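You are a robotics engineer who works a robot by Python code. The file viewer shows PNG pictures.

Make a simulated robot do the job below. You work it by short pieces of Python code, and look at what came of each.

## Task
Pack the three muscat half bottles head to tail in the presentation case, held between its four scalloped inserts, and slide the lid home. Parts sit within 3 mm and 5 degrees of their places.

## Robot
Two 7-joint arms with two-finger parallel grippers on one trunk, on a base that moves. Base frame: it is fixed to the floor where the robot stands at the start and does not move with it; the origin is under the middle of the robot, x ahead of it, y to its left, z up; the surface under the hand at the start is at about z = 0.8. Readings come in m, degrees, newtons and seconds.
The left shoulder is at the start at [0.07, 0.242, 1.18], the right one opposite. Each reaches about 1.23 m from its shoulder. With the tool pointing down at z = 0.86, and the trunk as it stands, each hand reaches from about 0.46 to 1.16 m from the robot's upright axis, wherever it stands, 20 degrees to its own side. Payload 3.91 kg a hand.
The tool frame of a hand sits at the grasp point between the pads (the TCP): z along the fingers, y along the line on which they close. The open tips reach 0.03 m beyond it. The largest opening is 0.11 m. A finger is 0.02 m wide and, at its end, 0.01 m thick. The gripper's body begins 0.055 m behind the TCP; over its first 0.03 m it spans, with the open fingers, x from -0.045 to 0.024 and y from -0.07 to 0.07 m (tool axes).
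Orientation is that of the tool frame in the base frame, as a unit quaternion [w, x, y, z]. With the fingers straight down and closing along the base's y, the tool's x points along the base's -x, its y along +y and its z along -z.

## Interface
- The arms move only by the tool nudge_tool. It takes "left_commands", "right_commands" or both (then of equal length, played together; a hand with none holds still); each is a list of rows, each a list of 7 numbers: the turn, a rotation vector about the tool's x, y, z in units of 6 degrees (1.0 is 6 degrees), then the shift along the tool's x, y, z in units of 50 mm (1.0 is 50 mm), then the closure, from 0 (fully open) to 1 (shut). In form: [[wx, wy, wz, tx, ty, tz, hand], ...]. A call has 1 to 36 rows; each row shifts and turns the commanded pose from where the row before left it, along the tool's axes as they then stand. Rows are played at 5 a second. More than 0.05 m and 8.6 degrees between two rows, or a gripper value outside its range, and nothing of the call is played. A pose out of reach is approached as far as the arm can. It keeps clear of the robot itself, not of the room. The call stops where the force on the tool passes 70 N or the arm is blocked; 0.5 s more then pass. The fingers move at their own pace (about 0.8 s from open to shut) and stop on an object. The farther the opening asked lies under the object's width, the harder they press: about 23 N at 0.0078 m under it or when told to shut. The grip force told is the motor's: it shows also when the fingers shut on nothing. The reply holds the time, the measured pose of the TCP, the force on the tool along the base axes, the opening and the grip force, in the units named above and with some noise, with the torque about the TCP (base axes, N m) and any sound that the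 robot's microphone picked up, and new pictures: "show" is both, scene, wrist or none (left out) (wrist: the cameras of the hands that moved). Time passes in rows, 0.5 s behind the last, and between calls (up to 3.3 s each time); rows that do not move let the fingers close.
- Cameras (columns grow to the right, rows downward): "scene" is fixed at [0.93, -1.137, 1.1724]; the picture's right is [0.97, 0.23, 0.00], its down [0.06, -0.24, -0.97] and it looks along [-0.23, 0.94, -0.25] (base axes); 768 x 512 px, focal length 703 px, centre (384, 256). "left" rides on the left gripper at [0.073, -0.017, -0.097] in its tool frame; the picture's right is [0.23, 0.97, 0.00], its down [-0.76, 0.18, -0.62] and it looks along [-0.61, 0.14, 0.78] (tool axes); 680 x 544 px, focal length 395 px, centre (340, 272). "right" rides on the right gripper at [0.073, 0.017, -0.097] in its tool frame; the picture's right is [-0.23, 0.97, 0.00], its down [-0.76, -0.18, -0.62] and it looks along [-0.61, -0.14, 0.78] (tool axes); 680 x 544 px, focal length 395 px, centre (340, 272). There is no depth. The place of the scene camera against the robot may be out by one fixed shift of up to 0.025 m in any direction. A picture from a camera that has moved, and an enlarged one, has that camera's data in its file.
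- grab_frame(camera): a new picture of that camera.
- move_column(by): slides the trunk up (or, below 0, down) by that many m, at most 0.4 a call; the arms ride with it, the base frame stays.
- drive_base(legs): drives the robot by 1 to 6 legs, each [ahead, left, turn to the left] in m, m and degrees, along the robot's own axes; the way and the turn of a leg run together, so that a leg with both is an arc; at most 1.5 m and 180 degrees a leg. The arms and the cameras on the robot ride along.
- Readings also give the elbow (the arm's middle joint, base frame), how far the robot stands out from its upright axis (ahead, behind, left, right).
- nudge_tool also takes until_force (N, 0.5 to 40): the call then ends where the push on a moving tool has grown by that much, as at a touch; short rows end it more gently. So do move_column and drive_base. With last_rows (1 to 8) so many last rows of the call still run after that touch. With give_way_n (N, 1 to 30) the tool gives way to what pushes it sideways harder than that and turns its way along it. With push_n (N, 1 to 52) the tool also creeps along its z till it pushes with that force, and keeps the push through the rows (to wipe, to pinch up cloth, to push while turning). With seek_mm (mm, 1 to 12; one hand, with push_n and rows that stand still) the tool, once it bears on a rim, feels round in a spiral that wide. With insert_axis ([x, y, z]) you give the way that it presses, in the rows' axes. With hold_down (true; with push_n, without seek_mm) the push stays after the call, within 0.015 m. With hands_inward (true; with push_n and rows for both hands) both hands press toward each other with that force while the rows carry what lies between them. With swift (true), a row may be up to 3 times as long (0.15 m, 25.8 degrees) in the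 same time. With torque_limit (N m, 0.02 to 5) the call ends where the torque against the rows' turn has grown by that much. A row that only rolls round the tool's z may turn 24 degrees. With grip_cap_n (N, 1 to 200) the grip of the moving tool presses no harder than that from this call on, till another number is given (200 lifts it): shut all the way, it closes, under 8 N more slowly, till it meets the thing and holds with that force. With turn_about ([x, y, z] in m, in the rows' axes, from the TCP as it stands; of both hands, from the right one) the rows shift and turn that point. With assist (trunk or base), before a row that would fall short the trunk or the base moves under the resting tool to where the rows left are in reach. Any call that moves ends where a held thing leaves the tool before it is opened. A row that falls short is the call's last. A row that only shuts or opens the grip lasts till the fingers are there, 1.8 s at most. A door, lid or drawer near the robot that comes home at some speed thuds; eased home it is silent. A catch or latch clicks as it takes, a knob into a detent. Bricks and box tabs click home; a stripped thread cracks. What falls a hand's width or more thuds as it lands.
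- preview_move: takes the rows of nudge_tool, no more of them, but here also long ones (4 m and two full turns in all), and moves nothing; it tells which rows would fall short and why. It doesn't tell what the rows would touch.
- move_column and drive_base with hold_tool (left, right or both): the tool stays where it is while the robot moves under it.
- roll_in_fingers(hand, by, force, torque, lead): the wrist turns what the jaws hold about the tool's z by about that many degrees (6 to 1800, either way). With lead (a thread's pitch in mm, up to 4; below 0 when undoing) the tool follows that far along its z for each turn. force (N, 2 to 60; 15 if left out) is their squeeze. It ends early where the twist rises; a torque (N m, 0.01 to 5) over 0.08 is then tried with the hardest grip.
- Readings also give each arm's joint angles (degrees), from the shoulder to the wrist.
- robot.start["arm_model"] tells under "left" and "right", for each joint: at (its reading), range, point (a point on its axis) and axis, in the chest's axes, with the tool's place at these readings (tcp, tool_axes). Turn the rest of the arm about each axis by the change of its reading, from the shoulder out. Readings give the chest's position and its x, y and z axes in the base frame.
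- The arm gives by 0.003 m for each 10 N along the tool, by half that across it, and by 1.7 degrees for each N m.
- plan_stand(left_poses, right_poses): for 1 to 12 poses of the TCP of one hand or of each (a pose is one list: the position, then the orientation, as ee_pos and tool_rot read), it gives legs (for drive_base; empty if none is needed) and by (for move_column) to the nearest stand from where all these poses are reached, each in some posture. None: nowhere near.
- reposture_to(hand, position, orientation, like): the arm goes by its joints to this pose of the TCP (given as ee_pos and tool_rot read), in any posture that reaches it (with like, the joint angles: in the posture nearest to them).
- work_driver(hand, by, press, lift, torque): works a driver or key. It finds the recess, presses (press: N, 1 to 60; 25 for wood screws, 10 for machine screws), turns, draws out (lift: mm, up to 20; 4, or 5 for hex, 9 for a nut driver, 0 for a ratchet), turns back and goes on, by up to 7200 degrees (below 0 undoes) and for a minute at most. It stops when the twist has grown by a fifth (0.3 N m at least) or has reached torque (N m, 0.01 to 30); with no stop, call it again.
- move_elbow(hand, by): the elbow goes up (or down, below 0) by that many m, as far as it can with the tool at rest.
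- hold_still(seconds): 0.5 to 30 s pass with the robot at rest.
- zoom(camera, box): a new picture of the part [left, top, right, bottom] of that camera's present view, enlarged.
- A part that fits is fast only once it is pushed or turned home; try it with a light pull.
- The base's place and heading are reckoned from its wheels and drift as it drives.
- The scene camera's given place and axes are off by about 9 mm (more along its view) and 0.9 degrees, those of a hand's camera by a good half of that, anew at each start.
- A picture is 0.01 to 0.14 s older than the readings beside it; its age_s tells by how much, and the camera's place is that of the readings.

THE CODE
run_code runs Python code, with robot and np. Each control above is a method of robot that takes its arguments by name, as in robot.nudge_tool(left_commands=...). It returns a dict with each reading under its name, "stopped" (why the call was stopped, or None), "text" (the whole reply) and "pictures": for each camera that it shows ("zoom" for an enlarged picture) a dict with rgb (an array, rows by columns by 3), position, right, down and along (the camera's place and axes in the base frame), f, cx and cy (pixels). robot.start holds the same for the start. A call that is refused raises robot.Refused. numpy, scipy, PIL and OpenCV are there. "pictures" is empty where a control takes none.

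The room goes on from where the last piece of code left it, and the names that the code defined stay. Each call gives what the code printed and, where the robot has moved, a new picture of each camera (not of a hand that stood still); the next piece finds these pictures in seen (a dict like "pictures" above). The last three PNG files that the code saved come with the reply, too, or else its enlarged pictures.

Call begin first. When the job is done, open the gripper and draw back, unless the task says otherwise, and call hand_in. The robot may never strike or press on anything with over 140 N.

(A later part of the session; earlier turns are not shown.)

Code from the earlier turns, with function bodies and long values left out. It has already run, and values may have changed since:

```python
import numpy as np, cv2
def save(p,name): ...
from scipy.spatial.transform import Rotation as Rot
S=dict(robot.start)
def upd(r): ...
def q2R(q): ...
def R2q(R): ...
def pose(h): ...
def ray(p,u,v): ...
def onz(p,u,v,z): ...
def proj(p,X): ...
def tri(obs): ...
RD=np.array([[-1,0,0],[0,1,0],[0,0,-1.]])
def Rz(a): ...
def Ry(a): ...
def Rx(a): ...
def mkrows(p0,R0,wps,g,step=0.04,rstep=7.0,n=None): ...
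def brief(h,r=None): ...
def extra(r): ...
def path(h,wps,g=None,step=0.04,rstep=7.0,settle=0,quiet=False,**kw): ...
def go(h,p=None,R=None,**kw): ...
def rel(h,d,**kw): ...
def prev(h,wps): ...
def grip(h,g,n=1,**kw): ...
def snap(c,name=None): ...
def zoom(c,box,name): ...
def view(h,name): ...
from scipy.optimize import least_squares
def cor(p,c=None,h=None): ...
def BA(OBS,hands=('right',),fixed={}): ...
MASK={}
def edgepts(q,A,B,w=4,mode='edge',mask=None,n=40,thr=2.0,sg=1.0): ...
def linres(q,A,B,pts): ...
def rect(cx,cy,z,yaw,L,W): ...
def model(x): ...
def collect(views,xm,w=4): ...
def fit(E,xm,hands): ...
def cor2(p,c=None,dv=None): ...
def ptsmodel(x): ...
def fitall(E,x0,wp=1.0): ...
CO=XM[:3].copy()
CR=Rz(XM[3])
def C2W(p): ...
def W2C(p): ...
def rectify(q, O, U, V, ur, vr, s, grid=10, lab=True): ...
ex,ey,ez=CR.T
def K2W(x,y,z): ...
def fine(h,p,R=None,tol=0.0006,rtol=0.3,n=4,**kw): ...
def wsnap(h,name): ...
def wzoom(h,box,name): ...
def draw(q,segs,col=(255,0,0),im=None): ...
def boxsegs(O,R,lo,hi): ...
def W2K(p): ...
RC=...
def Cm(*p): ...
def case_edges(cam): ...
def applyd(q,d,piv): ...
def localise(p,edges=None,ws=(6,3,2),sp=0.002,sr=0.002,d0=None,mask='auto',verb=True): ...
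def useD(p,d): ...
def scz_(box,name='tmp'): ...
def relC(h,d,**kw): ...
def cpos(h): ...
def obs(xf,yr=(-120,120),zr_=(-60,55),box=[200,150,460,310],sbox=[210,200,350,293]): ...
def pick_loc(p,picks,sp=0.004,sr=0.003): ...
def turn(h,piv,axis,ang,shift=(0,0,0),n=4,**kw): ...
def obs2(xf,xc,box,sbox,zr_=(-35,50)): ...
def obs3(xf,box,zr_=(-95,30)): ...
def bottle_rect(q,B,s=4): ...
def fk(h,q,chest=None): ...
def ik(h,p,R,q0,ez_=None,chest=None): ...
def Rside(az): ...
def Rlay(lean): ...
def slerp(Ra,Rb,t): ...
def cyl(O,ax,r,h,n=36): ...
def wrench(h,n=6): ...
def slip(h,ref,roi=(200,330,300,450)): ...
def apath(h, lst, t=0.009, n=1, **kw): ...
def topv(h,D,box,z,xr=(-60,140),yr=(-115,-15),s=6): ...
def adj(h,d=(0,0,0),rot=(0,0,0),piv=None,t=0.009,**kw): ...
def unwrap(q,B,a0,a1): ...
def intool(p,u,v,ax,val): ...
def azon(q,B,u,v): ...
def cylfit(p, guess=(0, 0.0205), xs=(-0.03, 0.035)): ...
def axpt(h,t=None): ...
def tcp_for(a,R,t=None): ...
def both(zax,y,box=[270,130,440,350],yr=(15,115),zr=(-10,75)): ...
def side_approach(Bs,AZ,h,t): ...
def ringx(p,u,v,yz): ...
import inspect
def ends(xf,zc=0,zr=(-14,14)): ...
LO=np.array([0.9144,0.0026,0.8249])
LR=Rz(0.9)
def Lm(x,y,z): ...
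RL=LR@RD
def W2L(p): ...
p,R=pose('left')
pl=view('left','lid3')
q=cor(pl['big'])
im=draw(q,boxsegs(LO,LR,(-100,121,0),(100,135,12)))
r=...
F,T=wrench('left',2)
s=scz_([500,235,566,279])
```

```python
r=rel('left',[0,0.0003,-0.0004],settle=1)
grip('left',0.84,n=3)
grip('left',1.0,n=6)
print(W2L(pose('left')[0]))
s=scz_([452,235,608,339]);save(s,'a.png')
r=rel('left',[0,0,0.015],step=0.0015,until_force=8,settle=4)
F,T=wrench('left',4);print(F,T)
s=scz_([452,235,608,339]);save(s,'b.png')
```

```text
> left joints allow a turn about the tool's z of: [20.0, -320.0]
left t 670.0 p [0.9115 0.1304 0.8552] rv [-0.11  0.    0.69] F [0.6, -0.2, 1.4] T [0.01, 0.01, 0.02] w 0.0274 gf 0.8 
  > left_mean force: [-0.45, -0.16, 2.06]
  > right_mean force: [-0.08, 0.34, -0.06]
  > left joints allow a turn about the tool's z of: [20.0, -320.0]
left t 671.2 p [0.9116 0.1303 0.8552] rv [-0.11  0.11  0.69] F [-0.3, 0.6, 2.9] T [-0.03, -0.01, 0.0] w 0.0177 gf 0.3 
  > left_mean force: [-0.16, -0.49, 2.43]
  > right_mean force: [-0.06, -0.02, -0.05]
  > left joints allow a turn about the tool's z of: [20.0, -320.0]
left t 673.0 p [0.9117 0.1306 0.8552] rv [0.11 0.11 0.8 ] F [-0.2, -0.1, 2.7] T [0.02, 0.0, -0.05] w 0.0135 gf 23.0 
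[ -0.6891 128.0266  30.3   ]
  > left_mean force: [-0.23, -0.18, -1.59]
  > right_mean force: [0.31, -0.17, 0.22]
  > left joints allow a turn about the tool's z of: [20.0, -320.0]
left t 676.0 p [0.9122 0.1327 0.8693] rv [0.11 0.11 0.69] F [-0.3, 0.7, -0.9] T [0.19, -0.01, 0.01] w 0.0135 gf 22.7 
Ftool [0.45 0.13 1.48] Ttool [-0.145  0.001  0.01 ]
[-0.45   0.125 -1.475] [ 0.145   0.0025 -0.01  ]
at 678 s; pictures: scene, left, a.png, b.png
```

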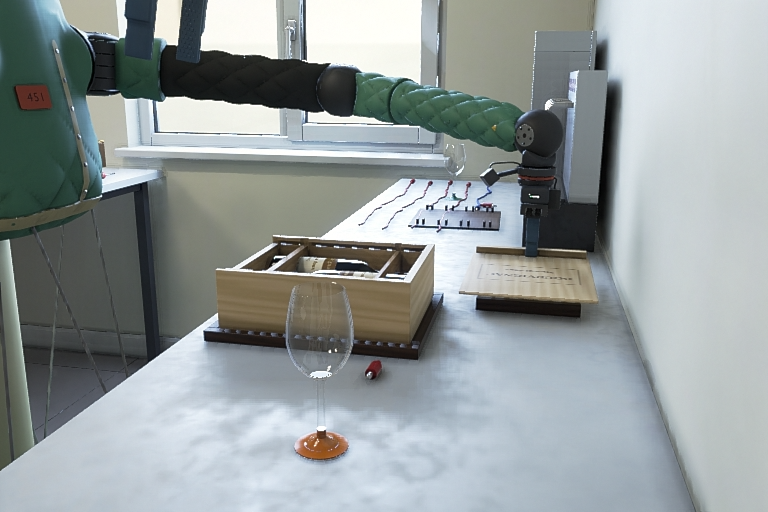

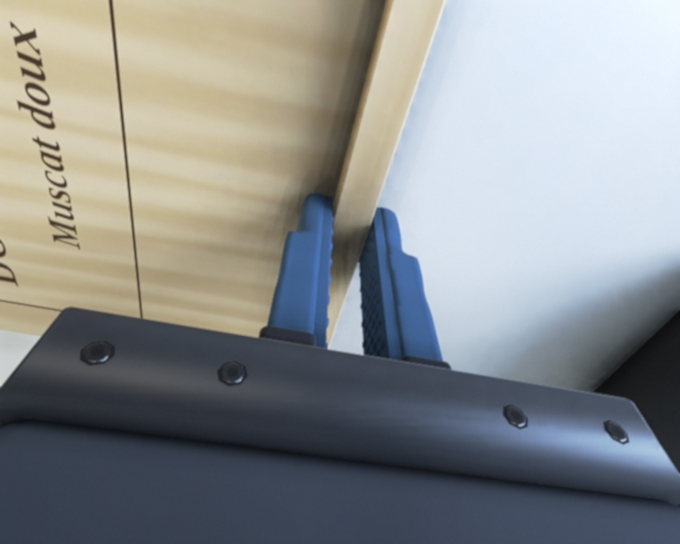

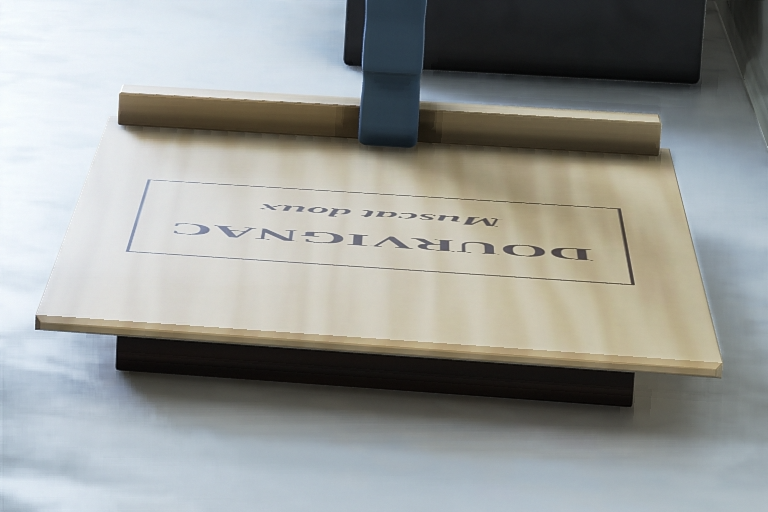

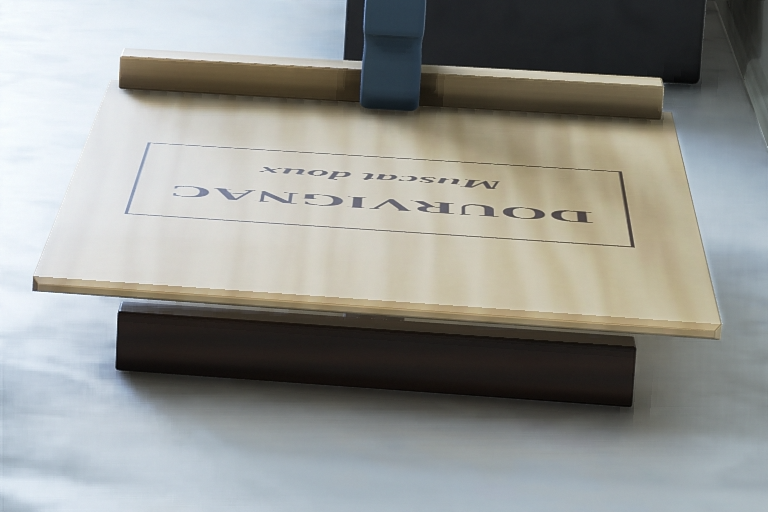

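```python
upd(robot.hold_still(seconds=4))
s2=scz_([452,235,608,339]);save(s2,'a.png')
r=rel('left',[-0.01,0,0.12],step=0.008,settle=2)
s=scz_([430,150,620,277]);save(s,'b.png')
wpsL=[([0.66,0.14,0.99],RL),([0.52,0.08,0.99],Rz(45)@RD),([0.40,-0.02,0.99],RC),(Cm(-405,0,90),RC)]
prev('left',wpsL+[(Cm(-405,0,20),RC),(Cm(-128,0,20),RC)])
```

```text
> left_mean force: [-0.3, 0.08, -1.11]
  > right_mean force: [0.11, 0.08, -0.13]
  > left joints allow a turn about the tool's z of: [20.0, -310.0]
left t 685.7 p [0.9021 0.1315 0.9904] rv [0.11 0.11 0.69] F [0.8, 0.6, -1.7] T [0.13, 0.03, -0.03] w 0.0135 gf 22.8 
every row is in reach
at 686 s; pictures: scene, left, a.png, b.png
```

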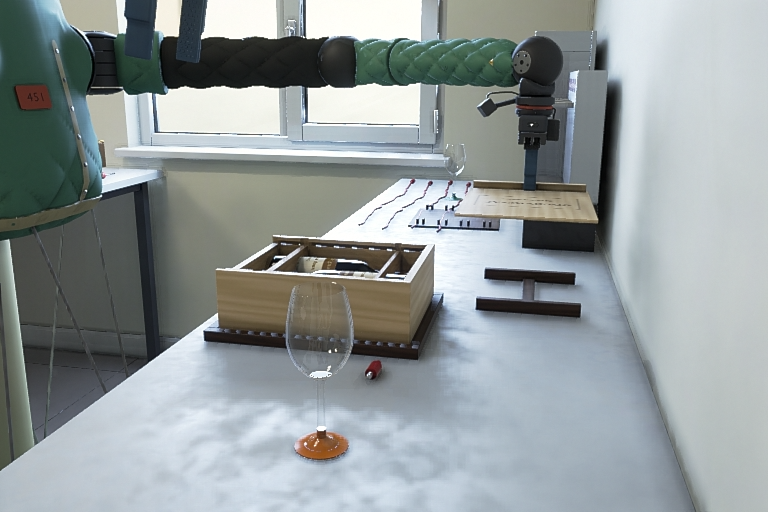

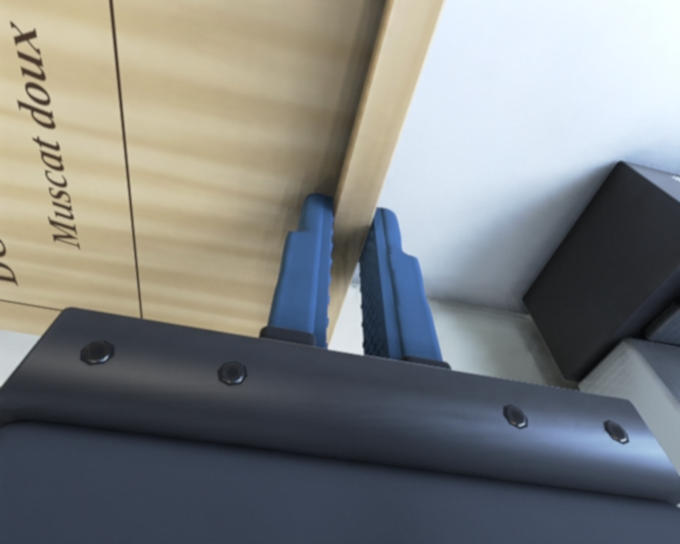

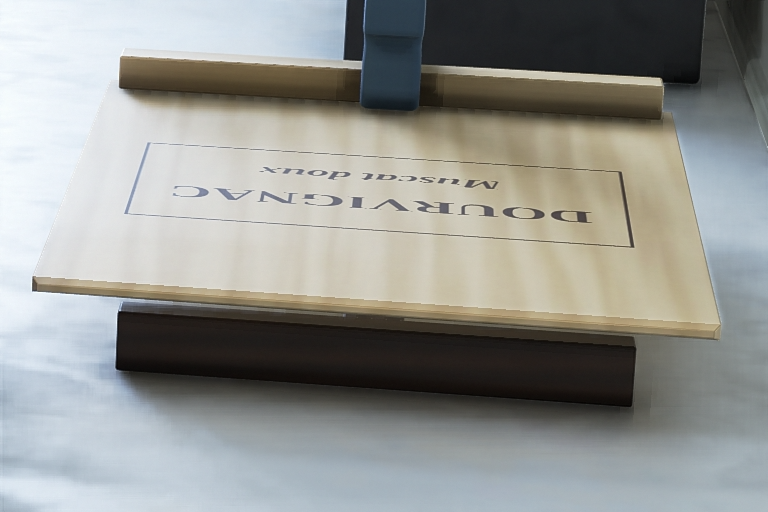

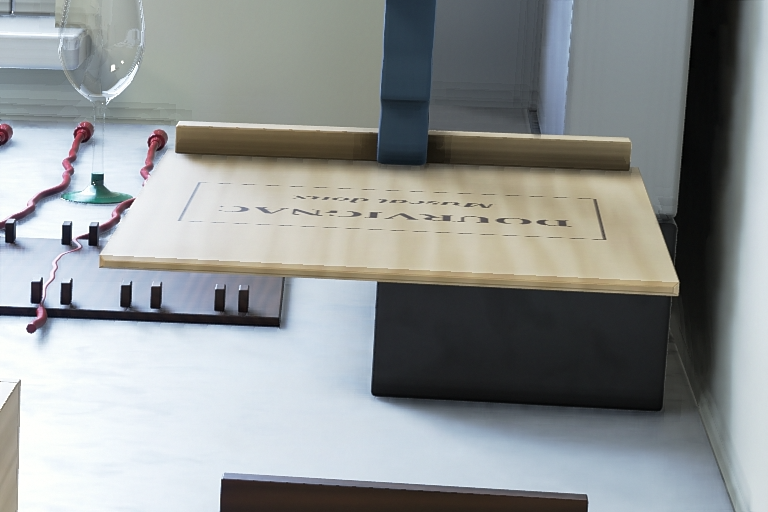

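```python
r=path('left',wpsL[:3],step=0.015,rstep=3.0,settle=1)
print(S['left_elbow'])
```

```text
> left joints allow a turn about the tool's z of: [130.0, -210.0]
  > left joints allow a turn about the tool's z of: [180.0, -160.0]
left t 696.8 p [ 0.4016 -0.0227  0.9877] rv [ 0.13 -0.26 90.81] F [-0.1, -0.8, -1.8] T [0.01, 0.17, 0.02] w 0.0135 gf 23.0 
[0.4349, 0.4812, 1.1993]
at 697 s; pictures: scene, left
```

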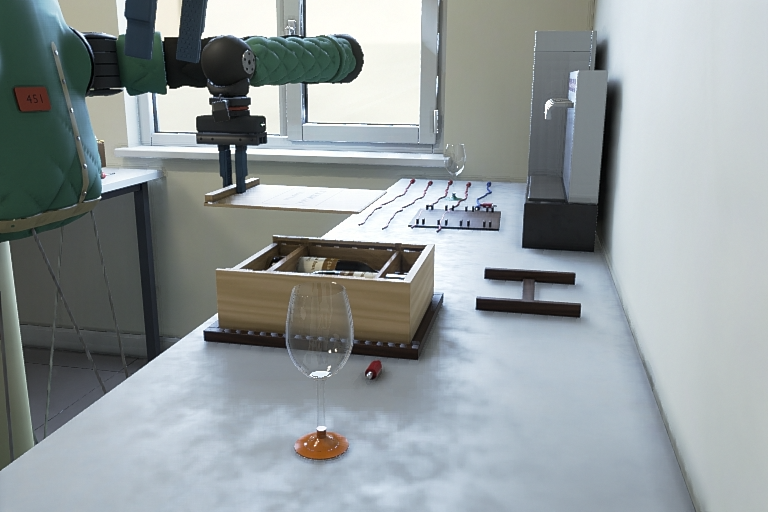

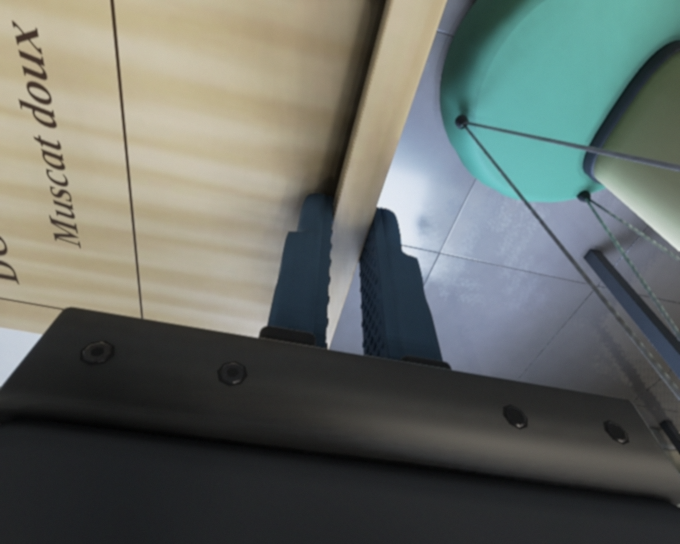

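```python
r=path('left',[(Cm(-405,0,90),RC)],step=0.015,rstep=3.0)
r=path('left',[(Cm(-405,0,30),RC)],step=0.006,until_force=3,settle=2)
print(cpos('left'),S['left_elbow'])
RO3=Rz(-172)@RD
wps=[([0.62,-0.36,1.17],RO3),([0.55,-0.205,1.07],RO3)]
prev('right',wps)
r=path('right',wps,step=0.03,settle=3)
pr=view('right','obsL');save(pr['big'],'a.png')
s=scz_([80,200,320,320]);save(s,'b.png')
```

```text
> left joints allow a turn about the tool's z of: [210.0, -130.0]
left t 700.8 p [ 0.2259 -0.1984  0.9896] rv [-0.38  0.   91.46] F [0.0, 0.2, -0.9] T [-0.02, 0.17, -0.05] w 0.0135 gf 22.6 
  > left_mean force: [0.22, 0.02, -1.57]
  > right_mean force: [-0.21, 0.36, -0.14]
  > left joints allow a turn about the tool's z of: [210.0, -130.0]
left t 703.7 p [ 0.2247 -0.1947  0.9275] rv [ 0.   -0.13 90.81] F [-0.2, 1.1, -1.7] T [-0.02, 0.14, 0.01] w 0.0135 gf 22.4 
[-406.7    1.9   28.2] [0.4879, 0.2265, 1.1669]
every row is in reach
  > left_mean force: [0.33, 0.19, -1.59]
  > right_mean force: [-0.16, 0.05, -0.31]
  > right joints allow a turn about the tool's z of: [120.0, -230.0]
right t 707.2 p [ 0.5524 -0.204   1.0705] rv [  -0.     -0.17 -171.98] F [0.6, 0.2, 0.2] T [-0.01, -0.01, 0.0] w 0.1104 gf 0.1
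at 708 s; pictures: scene, right, left, a.png, b.png
```

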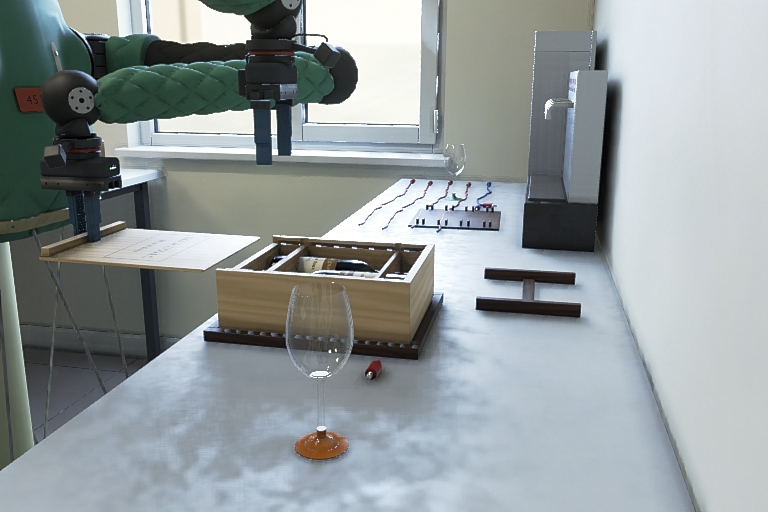

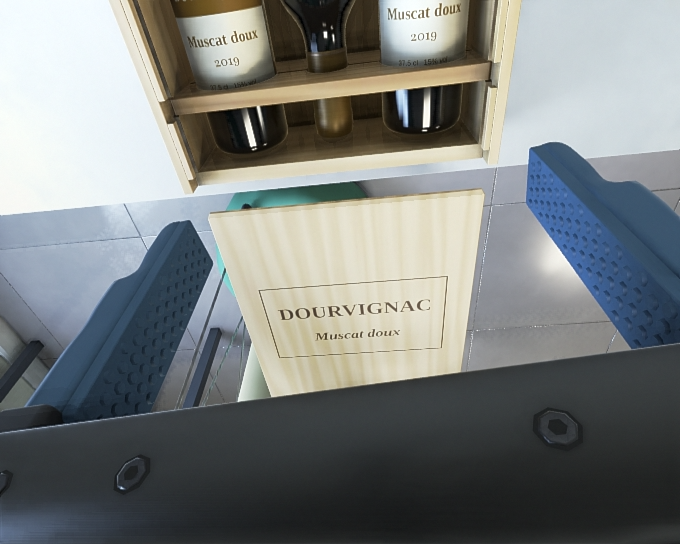

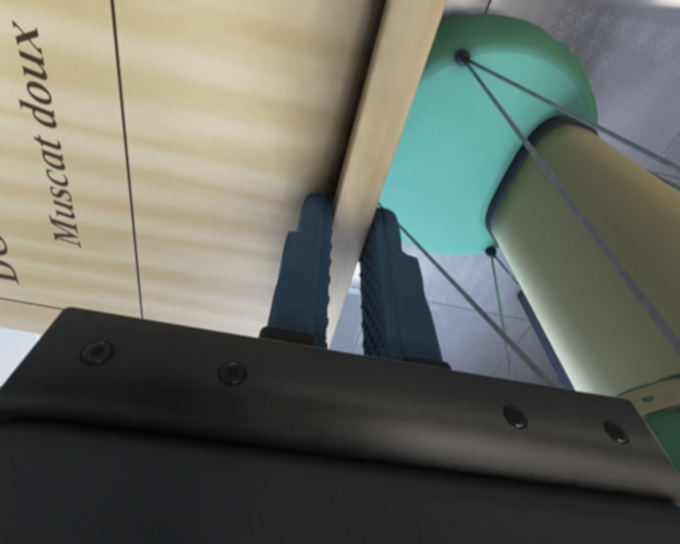

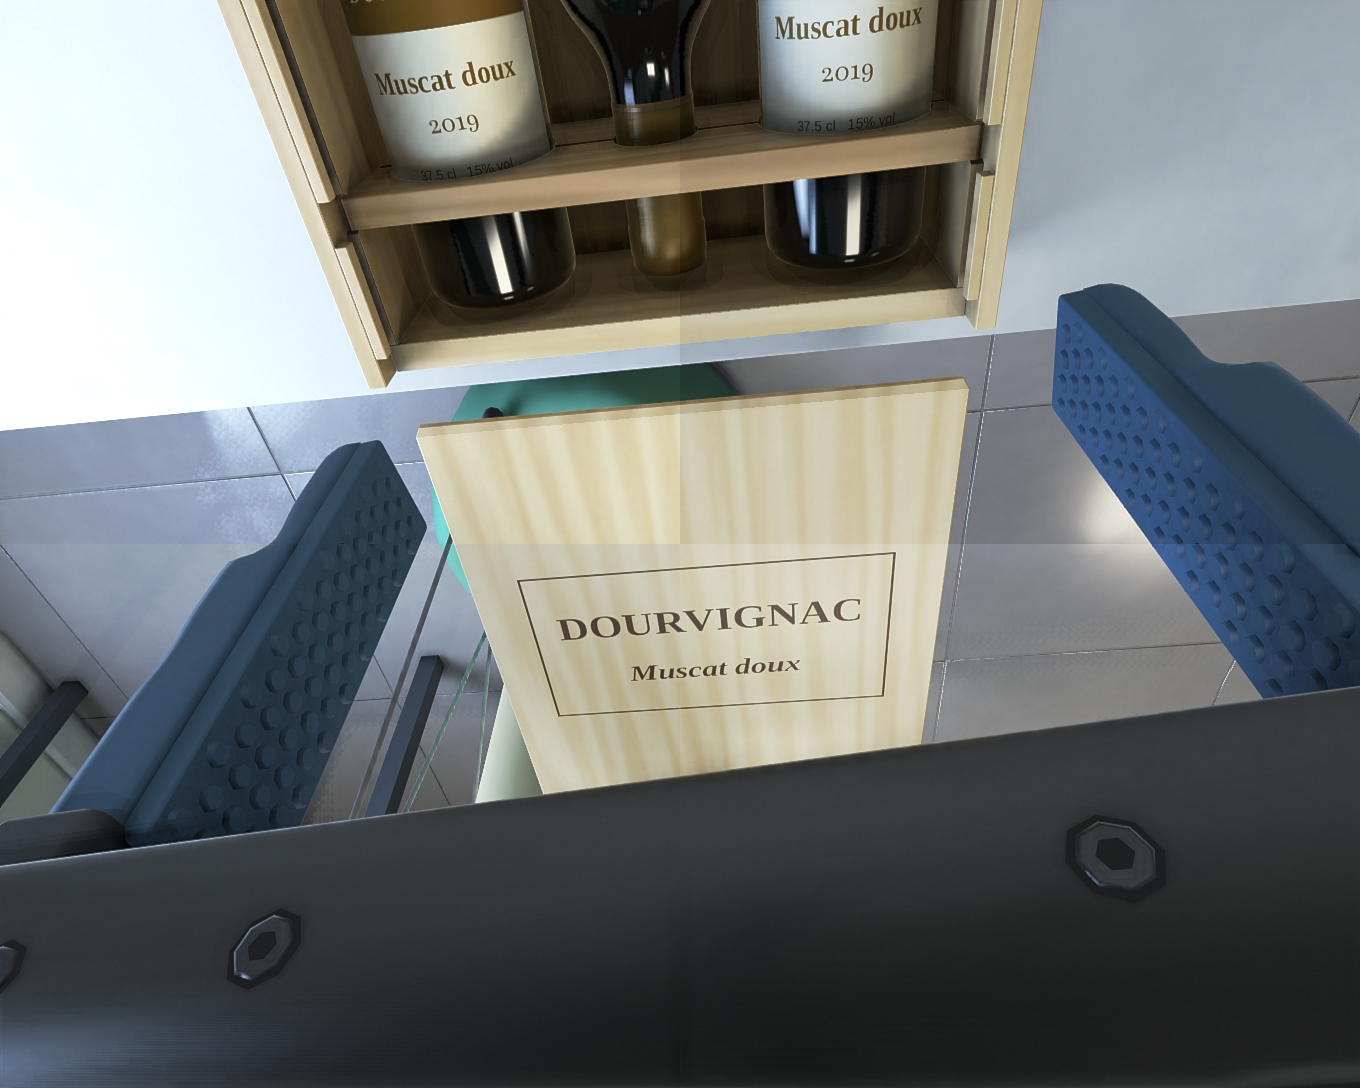

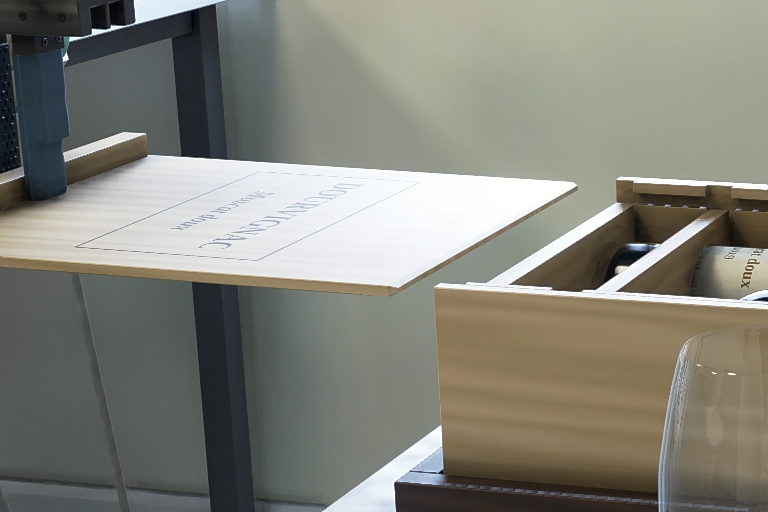

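```python
d0=pick_loc(pr['big'],[(np.array([370,389]),Cm(-135.3,111.3,0)),(np.array([995,327]),Cm(-135.3,-111.3,0)),(np.array([318,203]),Cm(-71.6,104.7,0)),(np.array([1003,124]),Cm(-71.6,-104.7,0))])
E_=[(Cm(-135,s_*111.3,0),Cm(-10,s_*111.3,0)) for s_ in(-1,1)]+[(Cm(-135.3,-98,-12),Cm(-135.3,98,-12)),(Cm(-124.7,-98,-12),Cm(-124.7,98,-12))]+[(Cm(-135.3,s_*105.2,0),Cm(-135.3,s_*111,0)) for s_ in(-1,1)]+[(Cm(-70,s_*100.7,-12),Cm(-10,s_*100.7,-12)) for s_ in(-1,1)]
q=localise(pr['big'],edges=E_,ws=(4,3,2),d0=d0,sp=0.004,sr=0.003)
DR=q['d']
im=draw(q,boxsegs(CO,CR,(-135.3,104.7,-12),(135.3,111.3,0))+boxsegs(CO,CR,(-135.3,-111.3,-12),(135.3,-104.7,0))+boxsegs(CO,CR,(-135.3,-104.7,-90),(-124.7,104.7,-12)))
save(cv2.resize(im[:480,200:1080],None,fx=1.7,fy=1.7,interpolation=cv2.INTER_CUBIC),'a.png')
save(rectify(q,Cm(0,0,-2),-ey,ex,(-125,125),(-330,-60),4.5),'b.png')
s1=scz_([30,215,270,335]);
s2=scz_([30,230,150,290]);s3=scz_([140,230,260,290])
save(np.hstack([rectify(s2,Cm(0,-104,0),ex,ez,(-420,-280),(-25,25),5.2)[:,:725],rectify(s3,Cm(0,-104,0),ex,ez,(-260,-120),(-25,25),5.2)[:,:725]]),'c.png')
```

```text
[-0.5 -0.8  0.5  0.1  0.2  0.5 -0.2  0.1  0.1 -1.2  0.1 -0.5 -0.  -0.1] [ 0.0004 -0.0047  0.0004 -0.0015 -0.0001 -0.0004]
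loc 8 edges med 0.21726929088324193 d [ 1.1 -5.4  0.5] [-0.01  0.06 -0.05]
at 708 s; pictures: a.png, b.png, c.png
```

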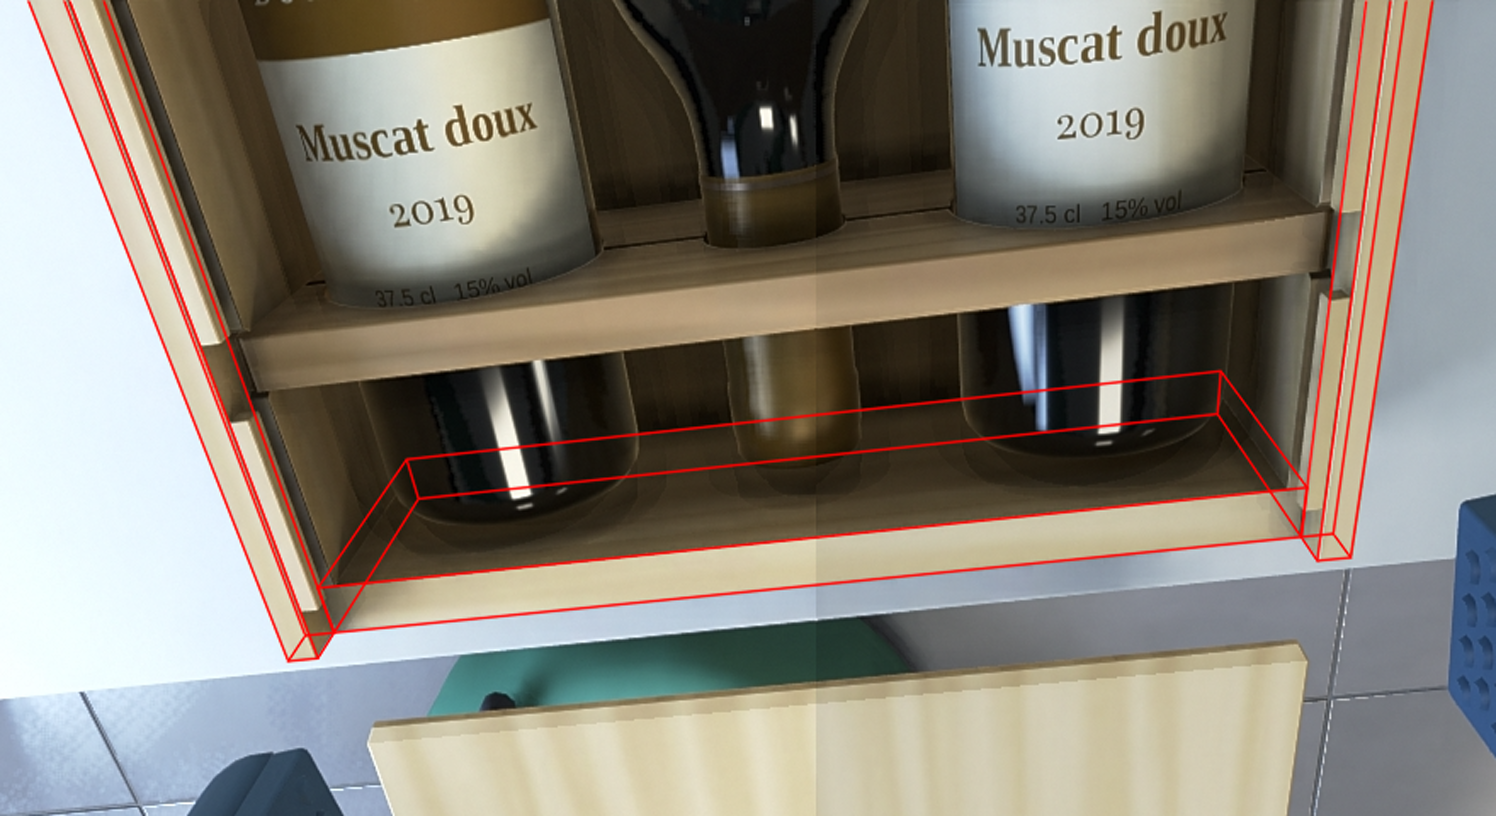

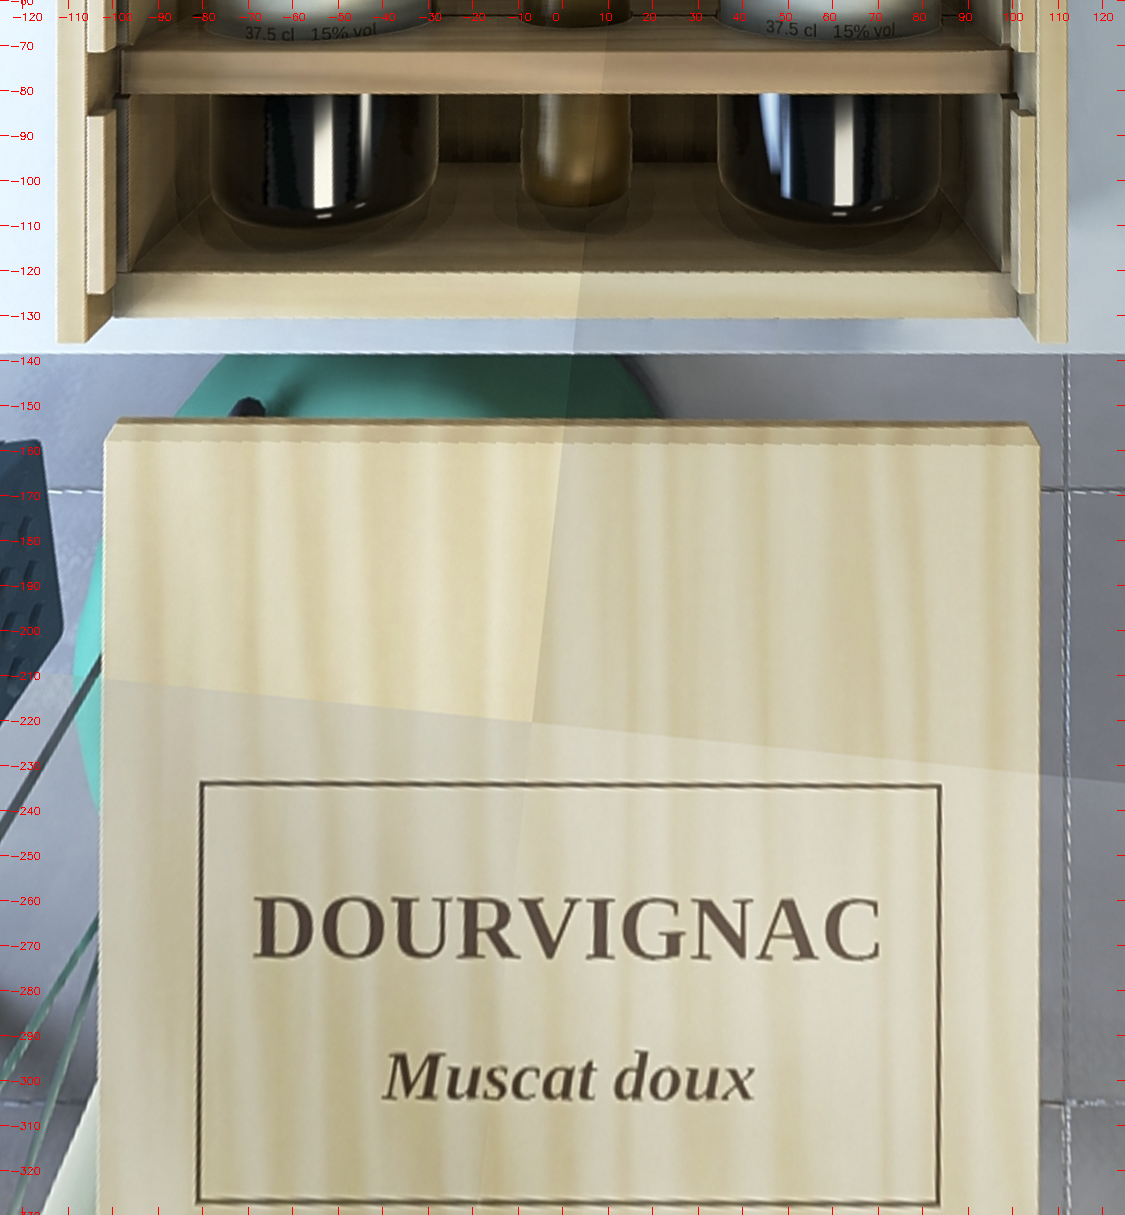

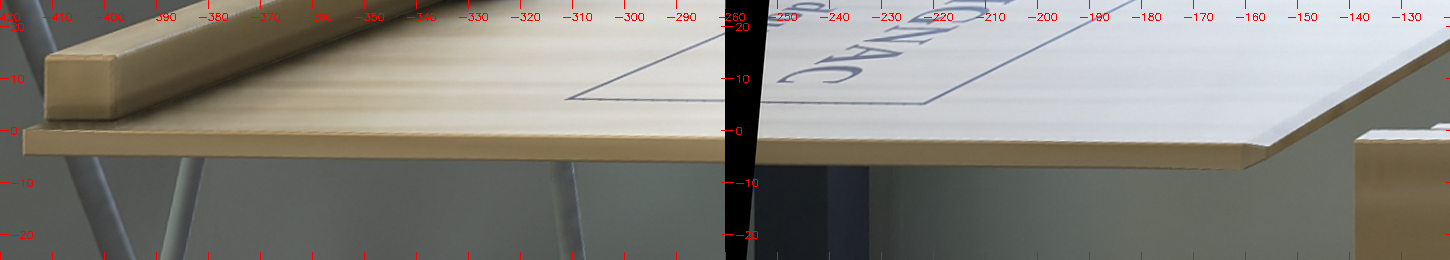

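```python
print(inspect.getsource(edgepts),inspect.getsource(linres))
def lidT(x):  # x: leading edge top centre (mm, case frame), roll,pitch,yaw (deg)
    Rl=CR@Rot.from_rotvec(np.radians(x[3:6])).as_matrix();O=Cm(*x[:3])
    return lambda a,b,c:O+Rl@np.array([a,b,c])*1e-3
HW=104.0
def lidfit(x0,show=True,xmax=-135,sboxes=None):
    pr_=view('right','lid');qr=useD(pr_['big'],DR)
    sb=sboxes or [[30,215,160,302],[150,215,280,302]]
    ss=[scz_(b) for b in sb]
    x=np.array(x0,float);fr=min(-6,xmax-x[0]-3)
    spec=[(qr,(fr,HW,0),(-170,HW,0),MASK['right']),(qr,(fr,-HW,0),(-170,-HW,0),MASK['right'])]
    spec+=[(qr,(-3.0,-95,0),(-3.0,95,0),MASK['right'])]
    for s in ss:
        spec+=[(s,(fr,-HW,0),(-255,-HW,0),None),(s,(fr,-HW,-5),(-255,-HW,-5),None),(s,(fr,HW,0),(-200,HW,0),None)]
    for w in(5,3,2):
        T=lidT(x);E=[]
        for q_,a,b,m in spec:
            e=edgepts(q_,T(*a),T(*b),w if q_ is qr else w*1.3,mask=m)
            if e is not None:E.append((q_,a,b,e))
        def f(x):
            T=lidT(x);return np.concatenate([linres(q_,T(*a),T(*b),e)/0.5 for q_,a,b,e in E]+[(x-x0)/5])
        s=least_squares(f,x,loss='cauchy');x=s.x
    print('lid',x.round(2),'med',(np.median(abs(s.fun))*.5).round(2),len(E))
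    if show:
        T=lidT(x);im=draw(qr,[(T(*a),T(*b)) for q_,a,b,m in spec if q_ is qr])
        save(im[100:800,250:1100],'a.png')
        save(np.hstack([draw(s_,[(T(*a),T(*b)) for q_,a,b,m in spec if q_ is s_]) for s_ in ss]),'b.png')
    return x
XL=lidfit(np.array([-155.5,-1.9,-2,0,0.58,-0.2]))
```

```text
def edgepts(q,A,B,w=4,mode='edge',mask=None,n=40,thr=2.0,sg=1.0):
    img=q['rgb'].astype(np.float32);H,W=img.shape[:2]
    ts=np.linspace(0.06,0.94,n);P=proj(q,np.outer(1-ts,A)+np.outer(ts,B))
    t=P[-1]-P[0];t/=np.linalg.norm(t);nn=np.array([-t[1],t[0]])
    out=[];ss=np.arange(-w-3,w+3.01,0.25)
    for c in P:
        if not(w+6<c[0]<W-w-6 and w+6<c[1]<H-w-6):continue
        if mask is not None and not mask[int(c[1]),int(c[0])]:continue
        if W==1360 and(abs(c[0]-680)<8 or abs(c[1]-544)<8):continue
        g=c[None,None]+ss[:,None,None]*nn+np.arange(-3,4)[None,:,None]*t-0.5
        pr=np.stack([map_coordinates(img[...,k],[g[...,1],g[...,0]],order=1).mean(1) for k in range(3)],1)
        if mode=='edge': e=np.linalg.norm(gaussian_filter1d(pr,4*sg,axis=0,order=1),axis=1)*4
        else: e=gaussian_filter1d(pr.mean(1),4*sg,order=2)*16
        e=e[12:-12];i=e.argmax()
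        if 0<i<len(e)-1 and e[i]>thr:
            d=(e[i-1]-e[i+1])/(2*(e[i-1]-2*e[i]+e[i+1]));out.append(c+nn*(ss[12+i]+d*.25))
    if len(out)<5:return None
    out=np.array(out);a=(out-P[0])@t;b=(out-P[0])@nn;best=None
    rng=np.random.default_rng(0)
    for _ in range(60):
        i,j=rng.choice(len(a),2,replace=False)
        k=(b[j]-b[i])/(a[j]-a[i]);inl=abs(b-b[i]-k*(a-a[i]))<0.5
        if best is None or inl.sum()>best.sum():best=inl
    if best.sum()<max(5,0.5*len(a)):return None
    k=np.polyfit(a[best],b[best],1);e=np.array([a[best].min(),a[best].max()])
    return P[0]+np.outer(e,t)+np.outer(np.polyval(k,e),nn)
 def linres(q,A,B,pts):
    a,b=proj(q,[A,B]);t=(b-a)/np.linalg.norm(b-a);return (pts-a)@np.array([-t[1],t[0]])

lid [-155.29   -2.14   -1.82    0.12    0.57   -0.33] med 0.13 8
at 708 s; pictures: scene, a.png, b.png
```

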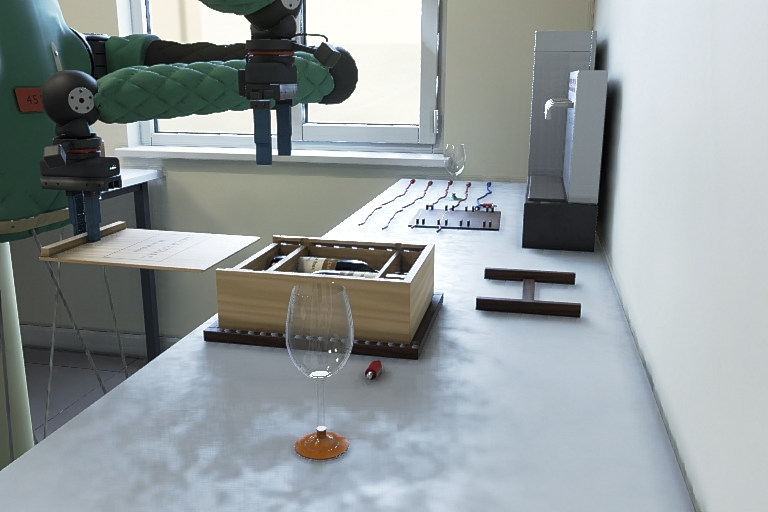

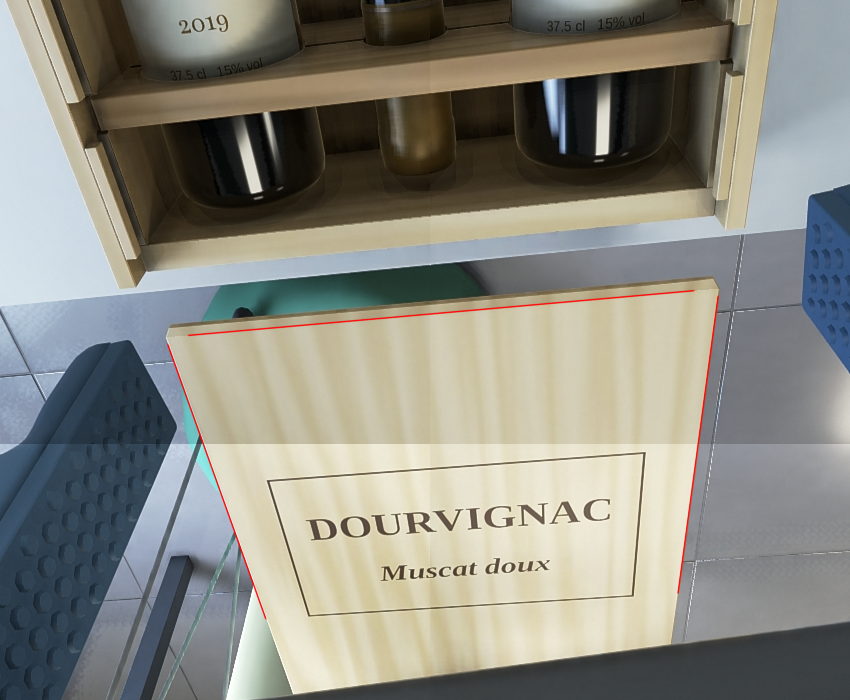

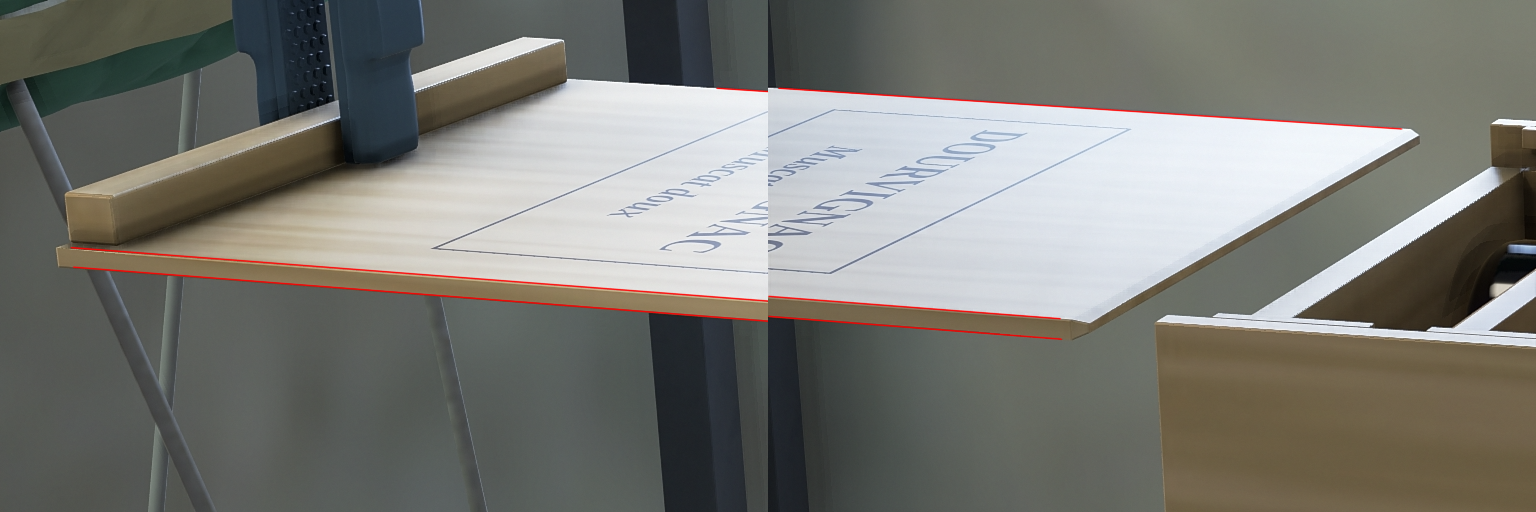

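```python
def lidto(X,tgt,**kw):
    tgt=np.array(tgt,float)
    return adj('left',d=tgt[:3]-X[:3],rot=tgt[3:]-X[3:],piv=Cm(*X[:3]),**kw)
tg=np.array([-141,0,-4.8,0,0,0])
r=lidto(XL,tg,step=0.002,until_force=2.5,settle=4)
print(cpos('left'))
XL=lidfit(tg)
```

```text
> left_mean force: [0.16, -0.01, -1.47]
  > right_mean force: [-0.19, -0.25, 0.08]
  > left joints allow a turn about the tool's z of: [200.0, -140.0]
left t 710.8 p [ 0.2406 -0.1939  0.9232] rv [-0.64 -0.13 90.81] F [-1.0, -0.2, -1.9] T [0.01, 0.16, -0.02] w 0.0135 gf 23.0 
[-390.8    2.4   23.9]
lid [-141.04   -1.28   -6.5    -0.17    0.3    -0.31] med 0.15 8
at 711 s; pictures: scene, left, a.png, b.png
```

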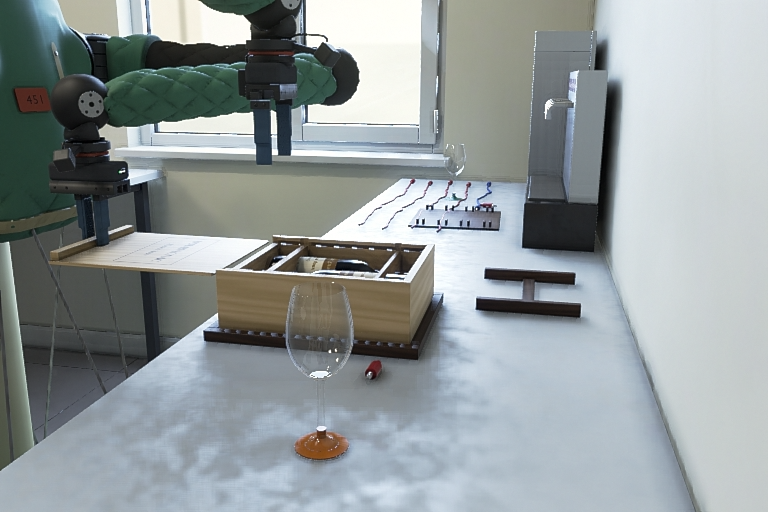

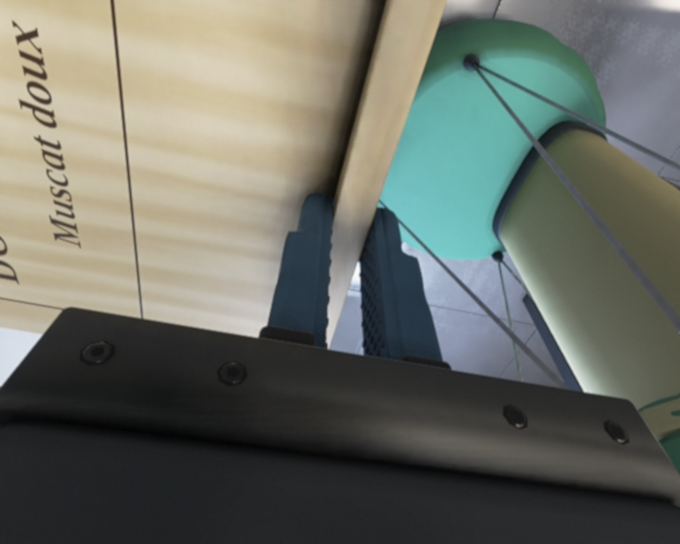

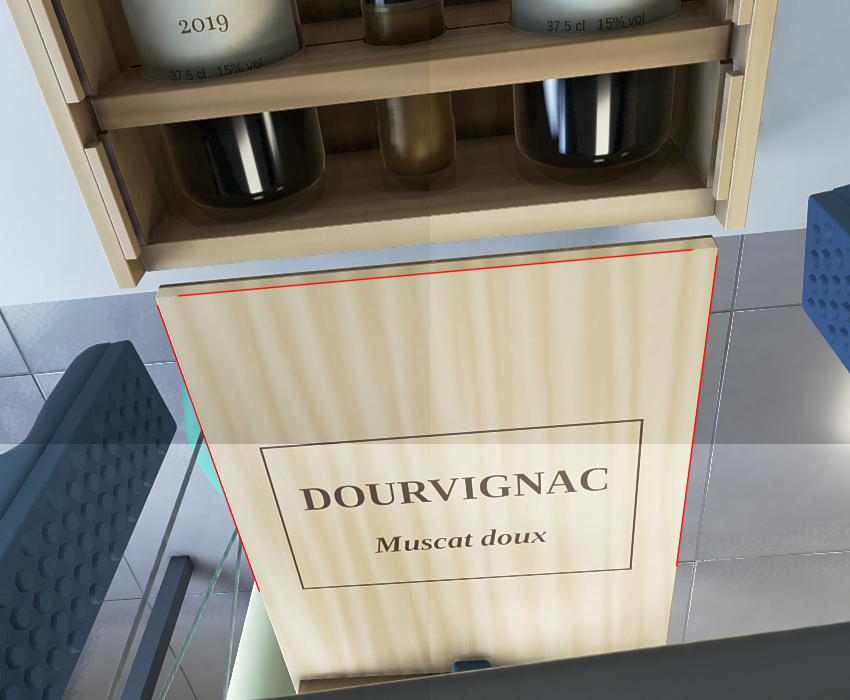

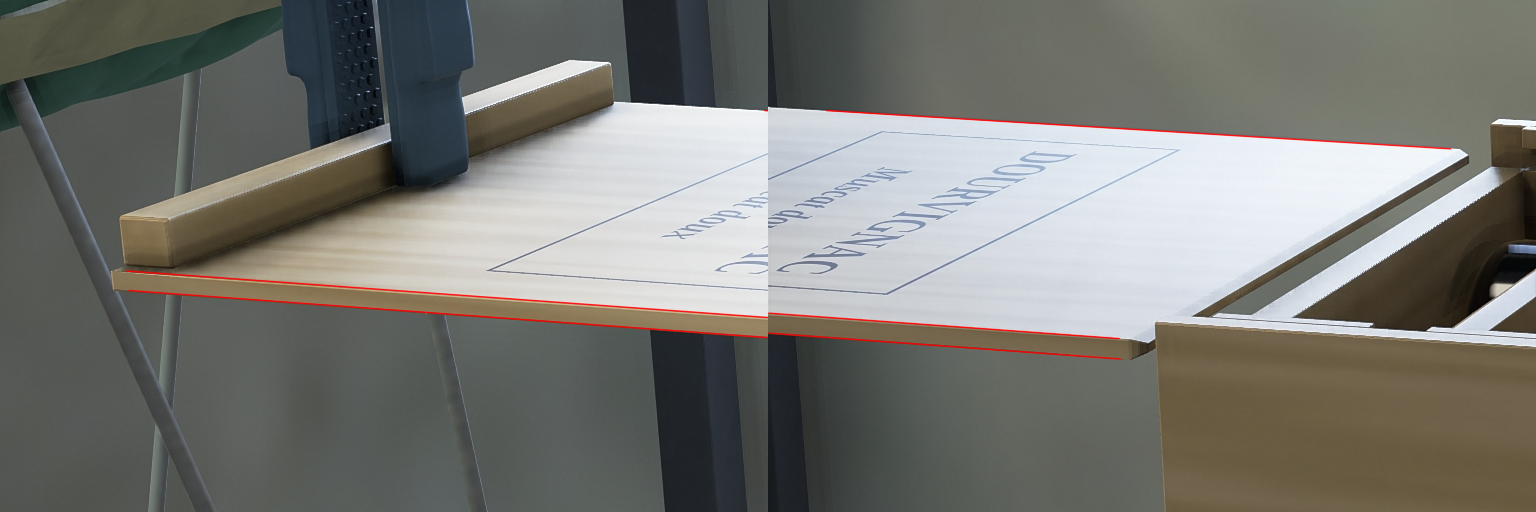

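```python
tg=np.array([-140,0,-5.0,-0.05,0,0])
r=lidto(XL,tg,step=0.002,settle=5)
print(cpos('left'))
XL=lidfit(tg,show=False)
```

```text
> left_mean force: [0.04, 0.21, -1.28]
  > right_mean force: [0.39, -0.03, -0.01]
  > left joints allow a turn about the tool's z of: [200.0, -140.0]
left t 712.6 p [ 0.2405 -0.1942  0.9235] rv [-0.51 -0.64 91.3 ] F [-0.3, -0.6, -0.8] T [-0.03, 0.18, -0.03] w 0.0135 gf 23.2 
[-390.9    2.1   24.2]
lid [-140.55   -0.16   -4.79    0.17    0.04    0.19] med 0.11 8
at 713 s; pictures: scene, 1053_zoom.png, 1054_zoom.png, 1055_zoom.png
```

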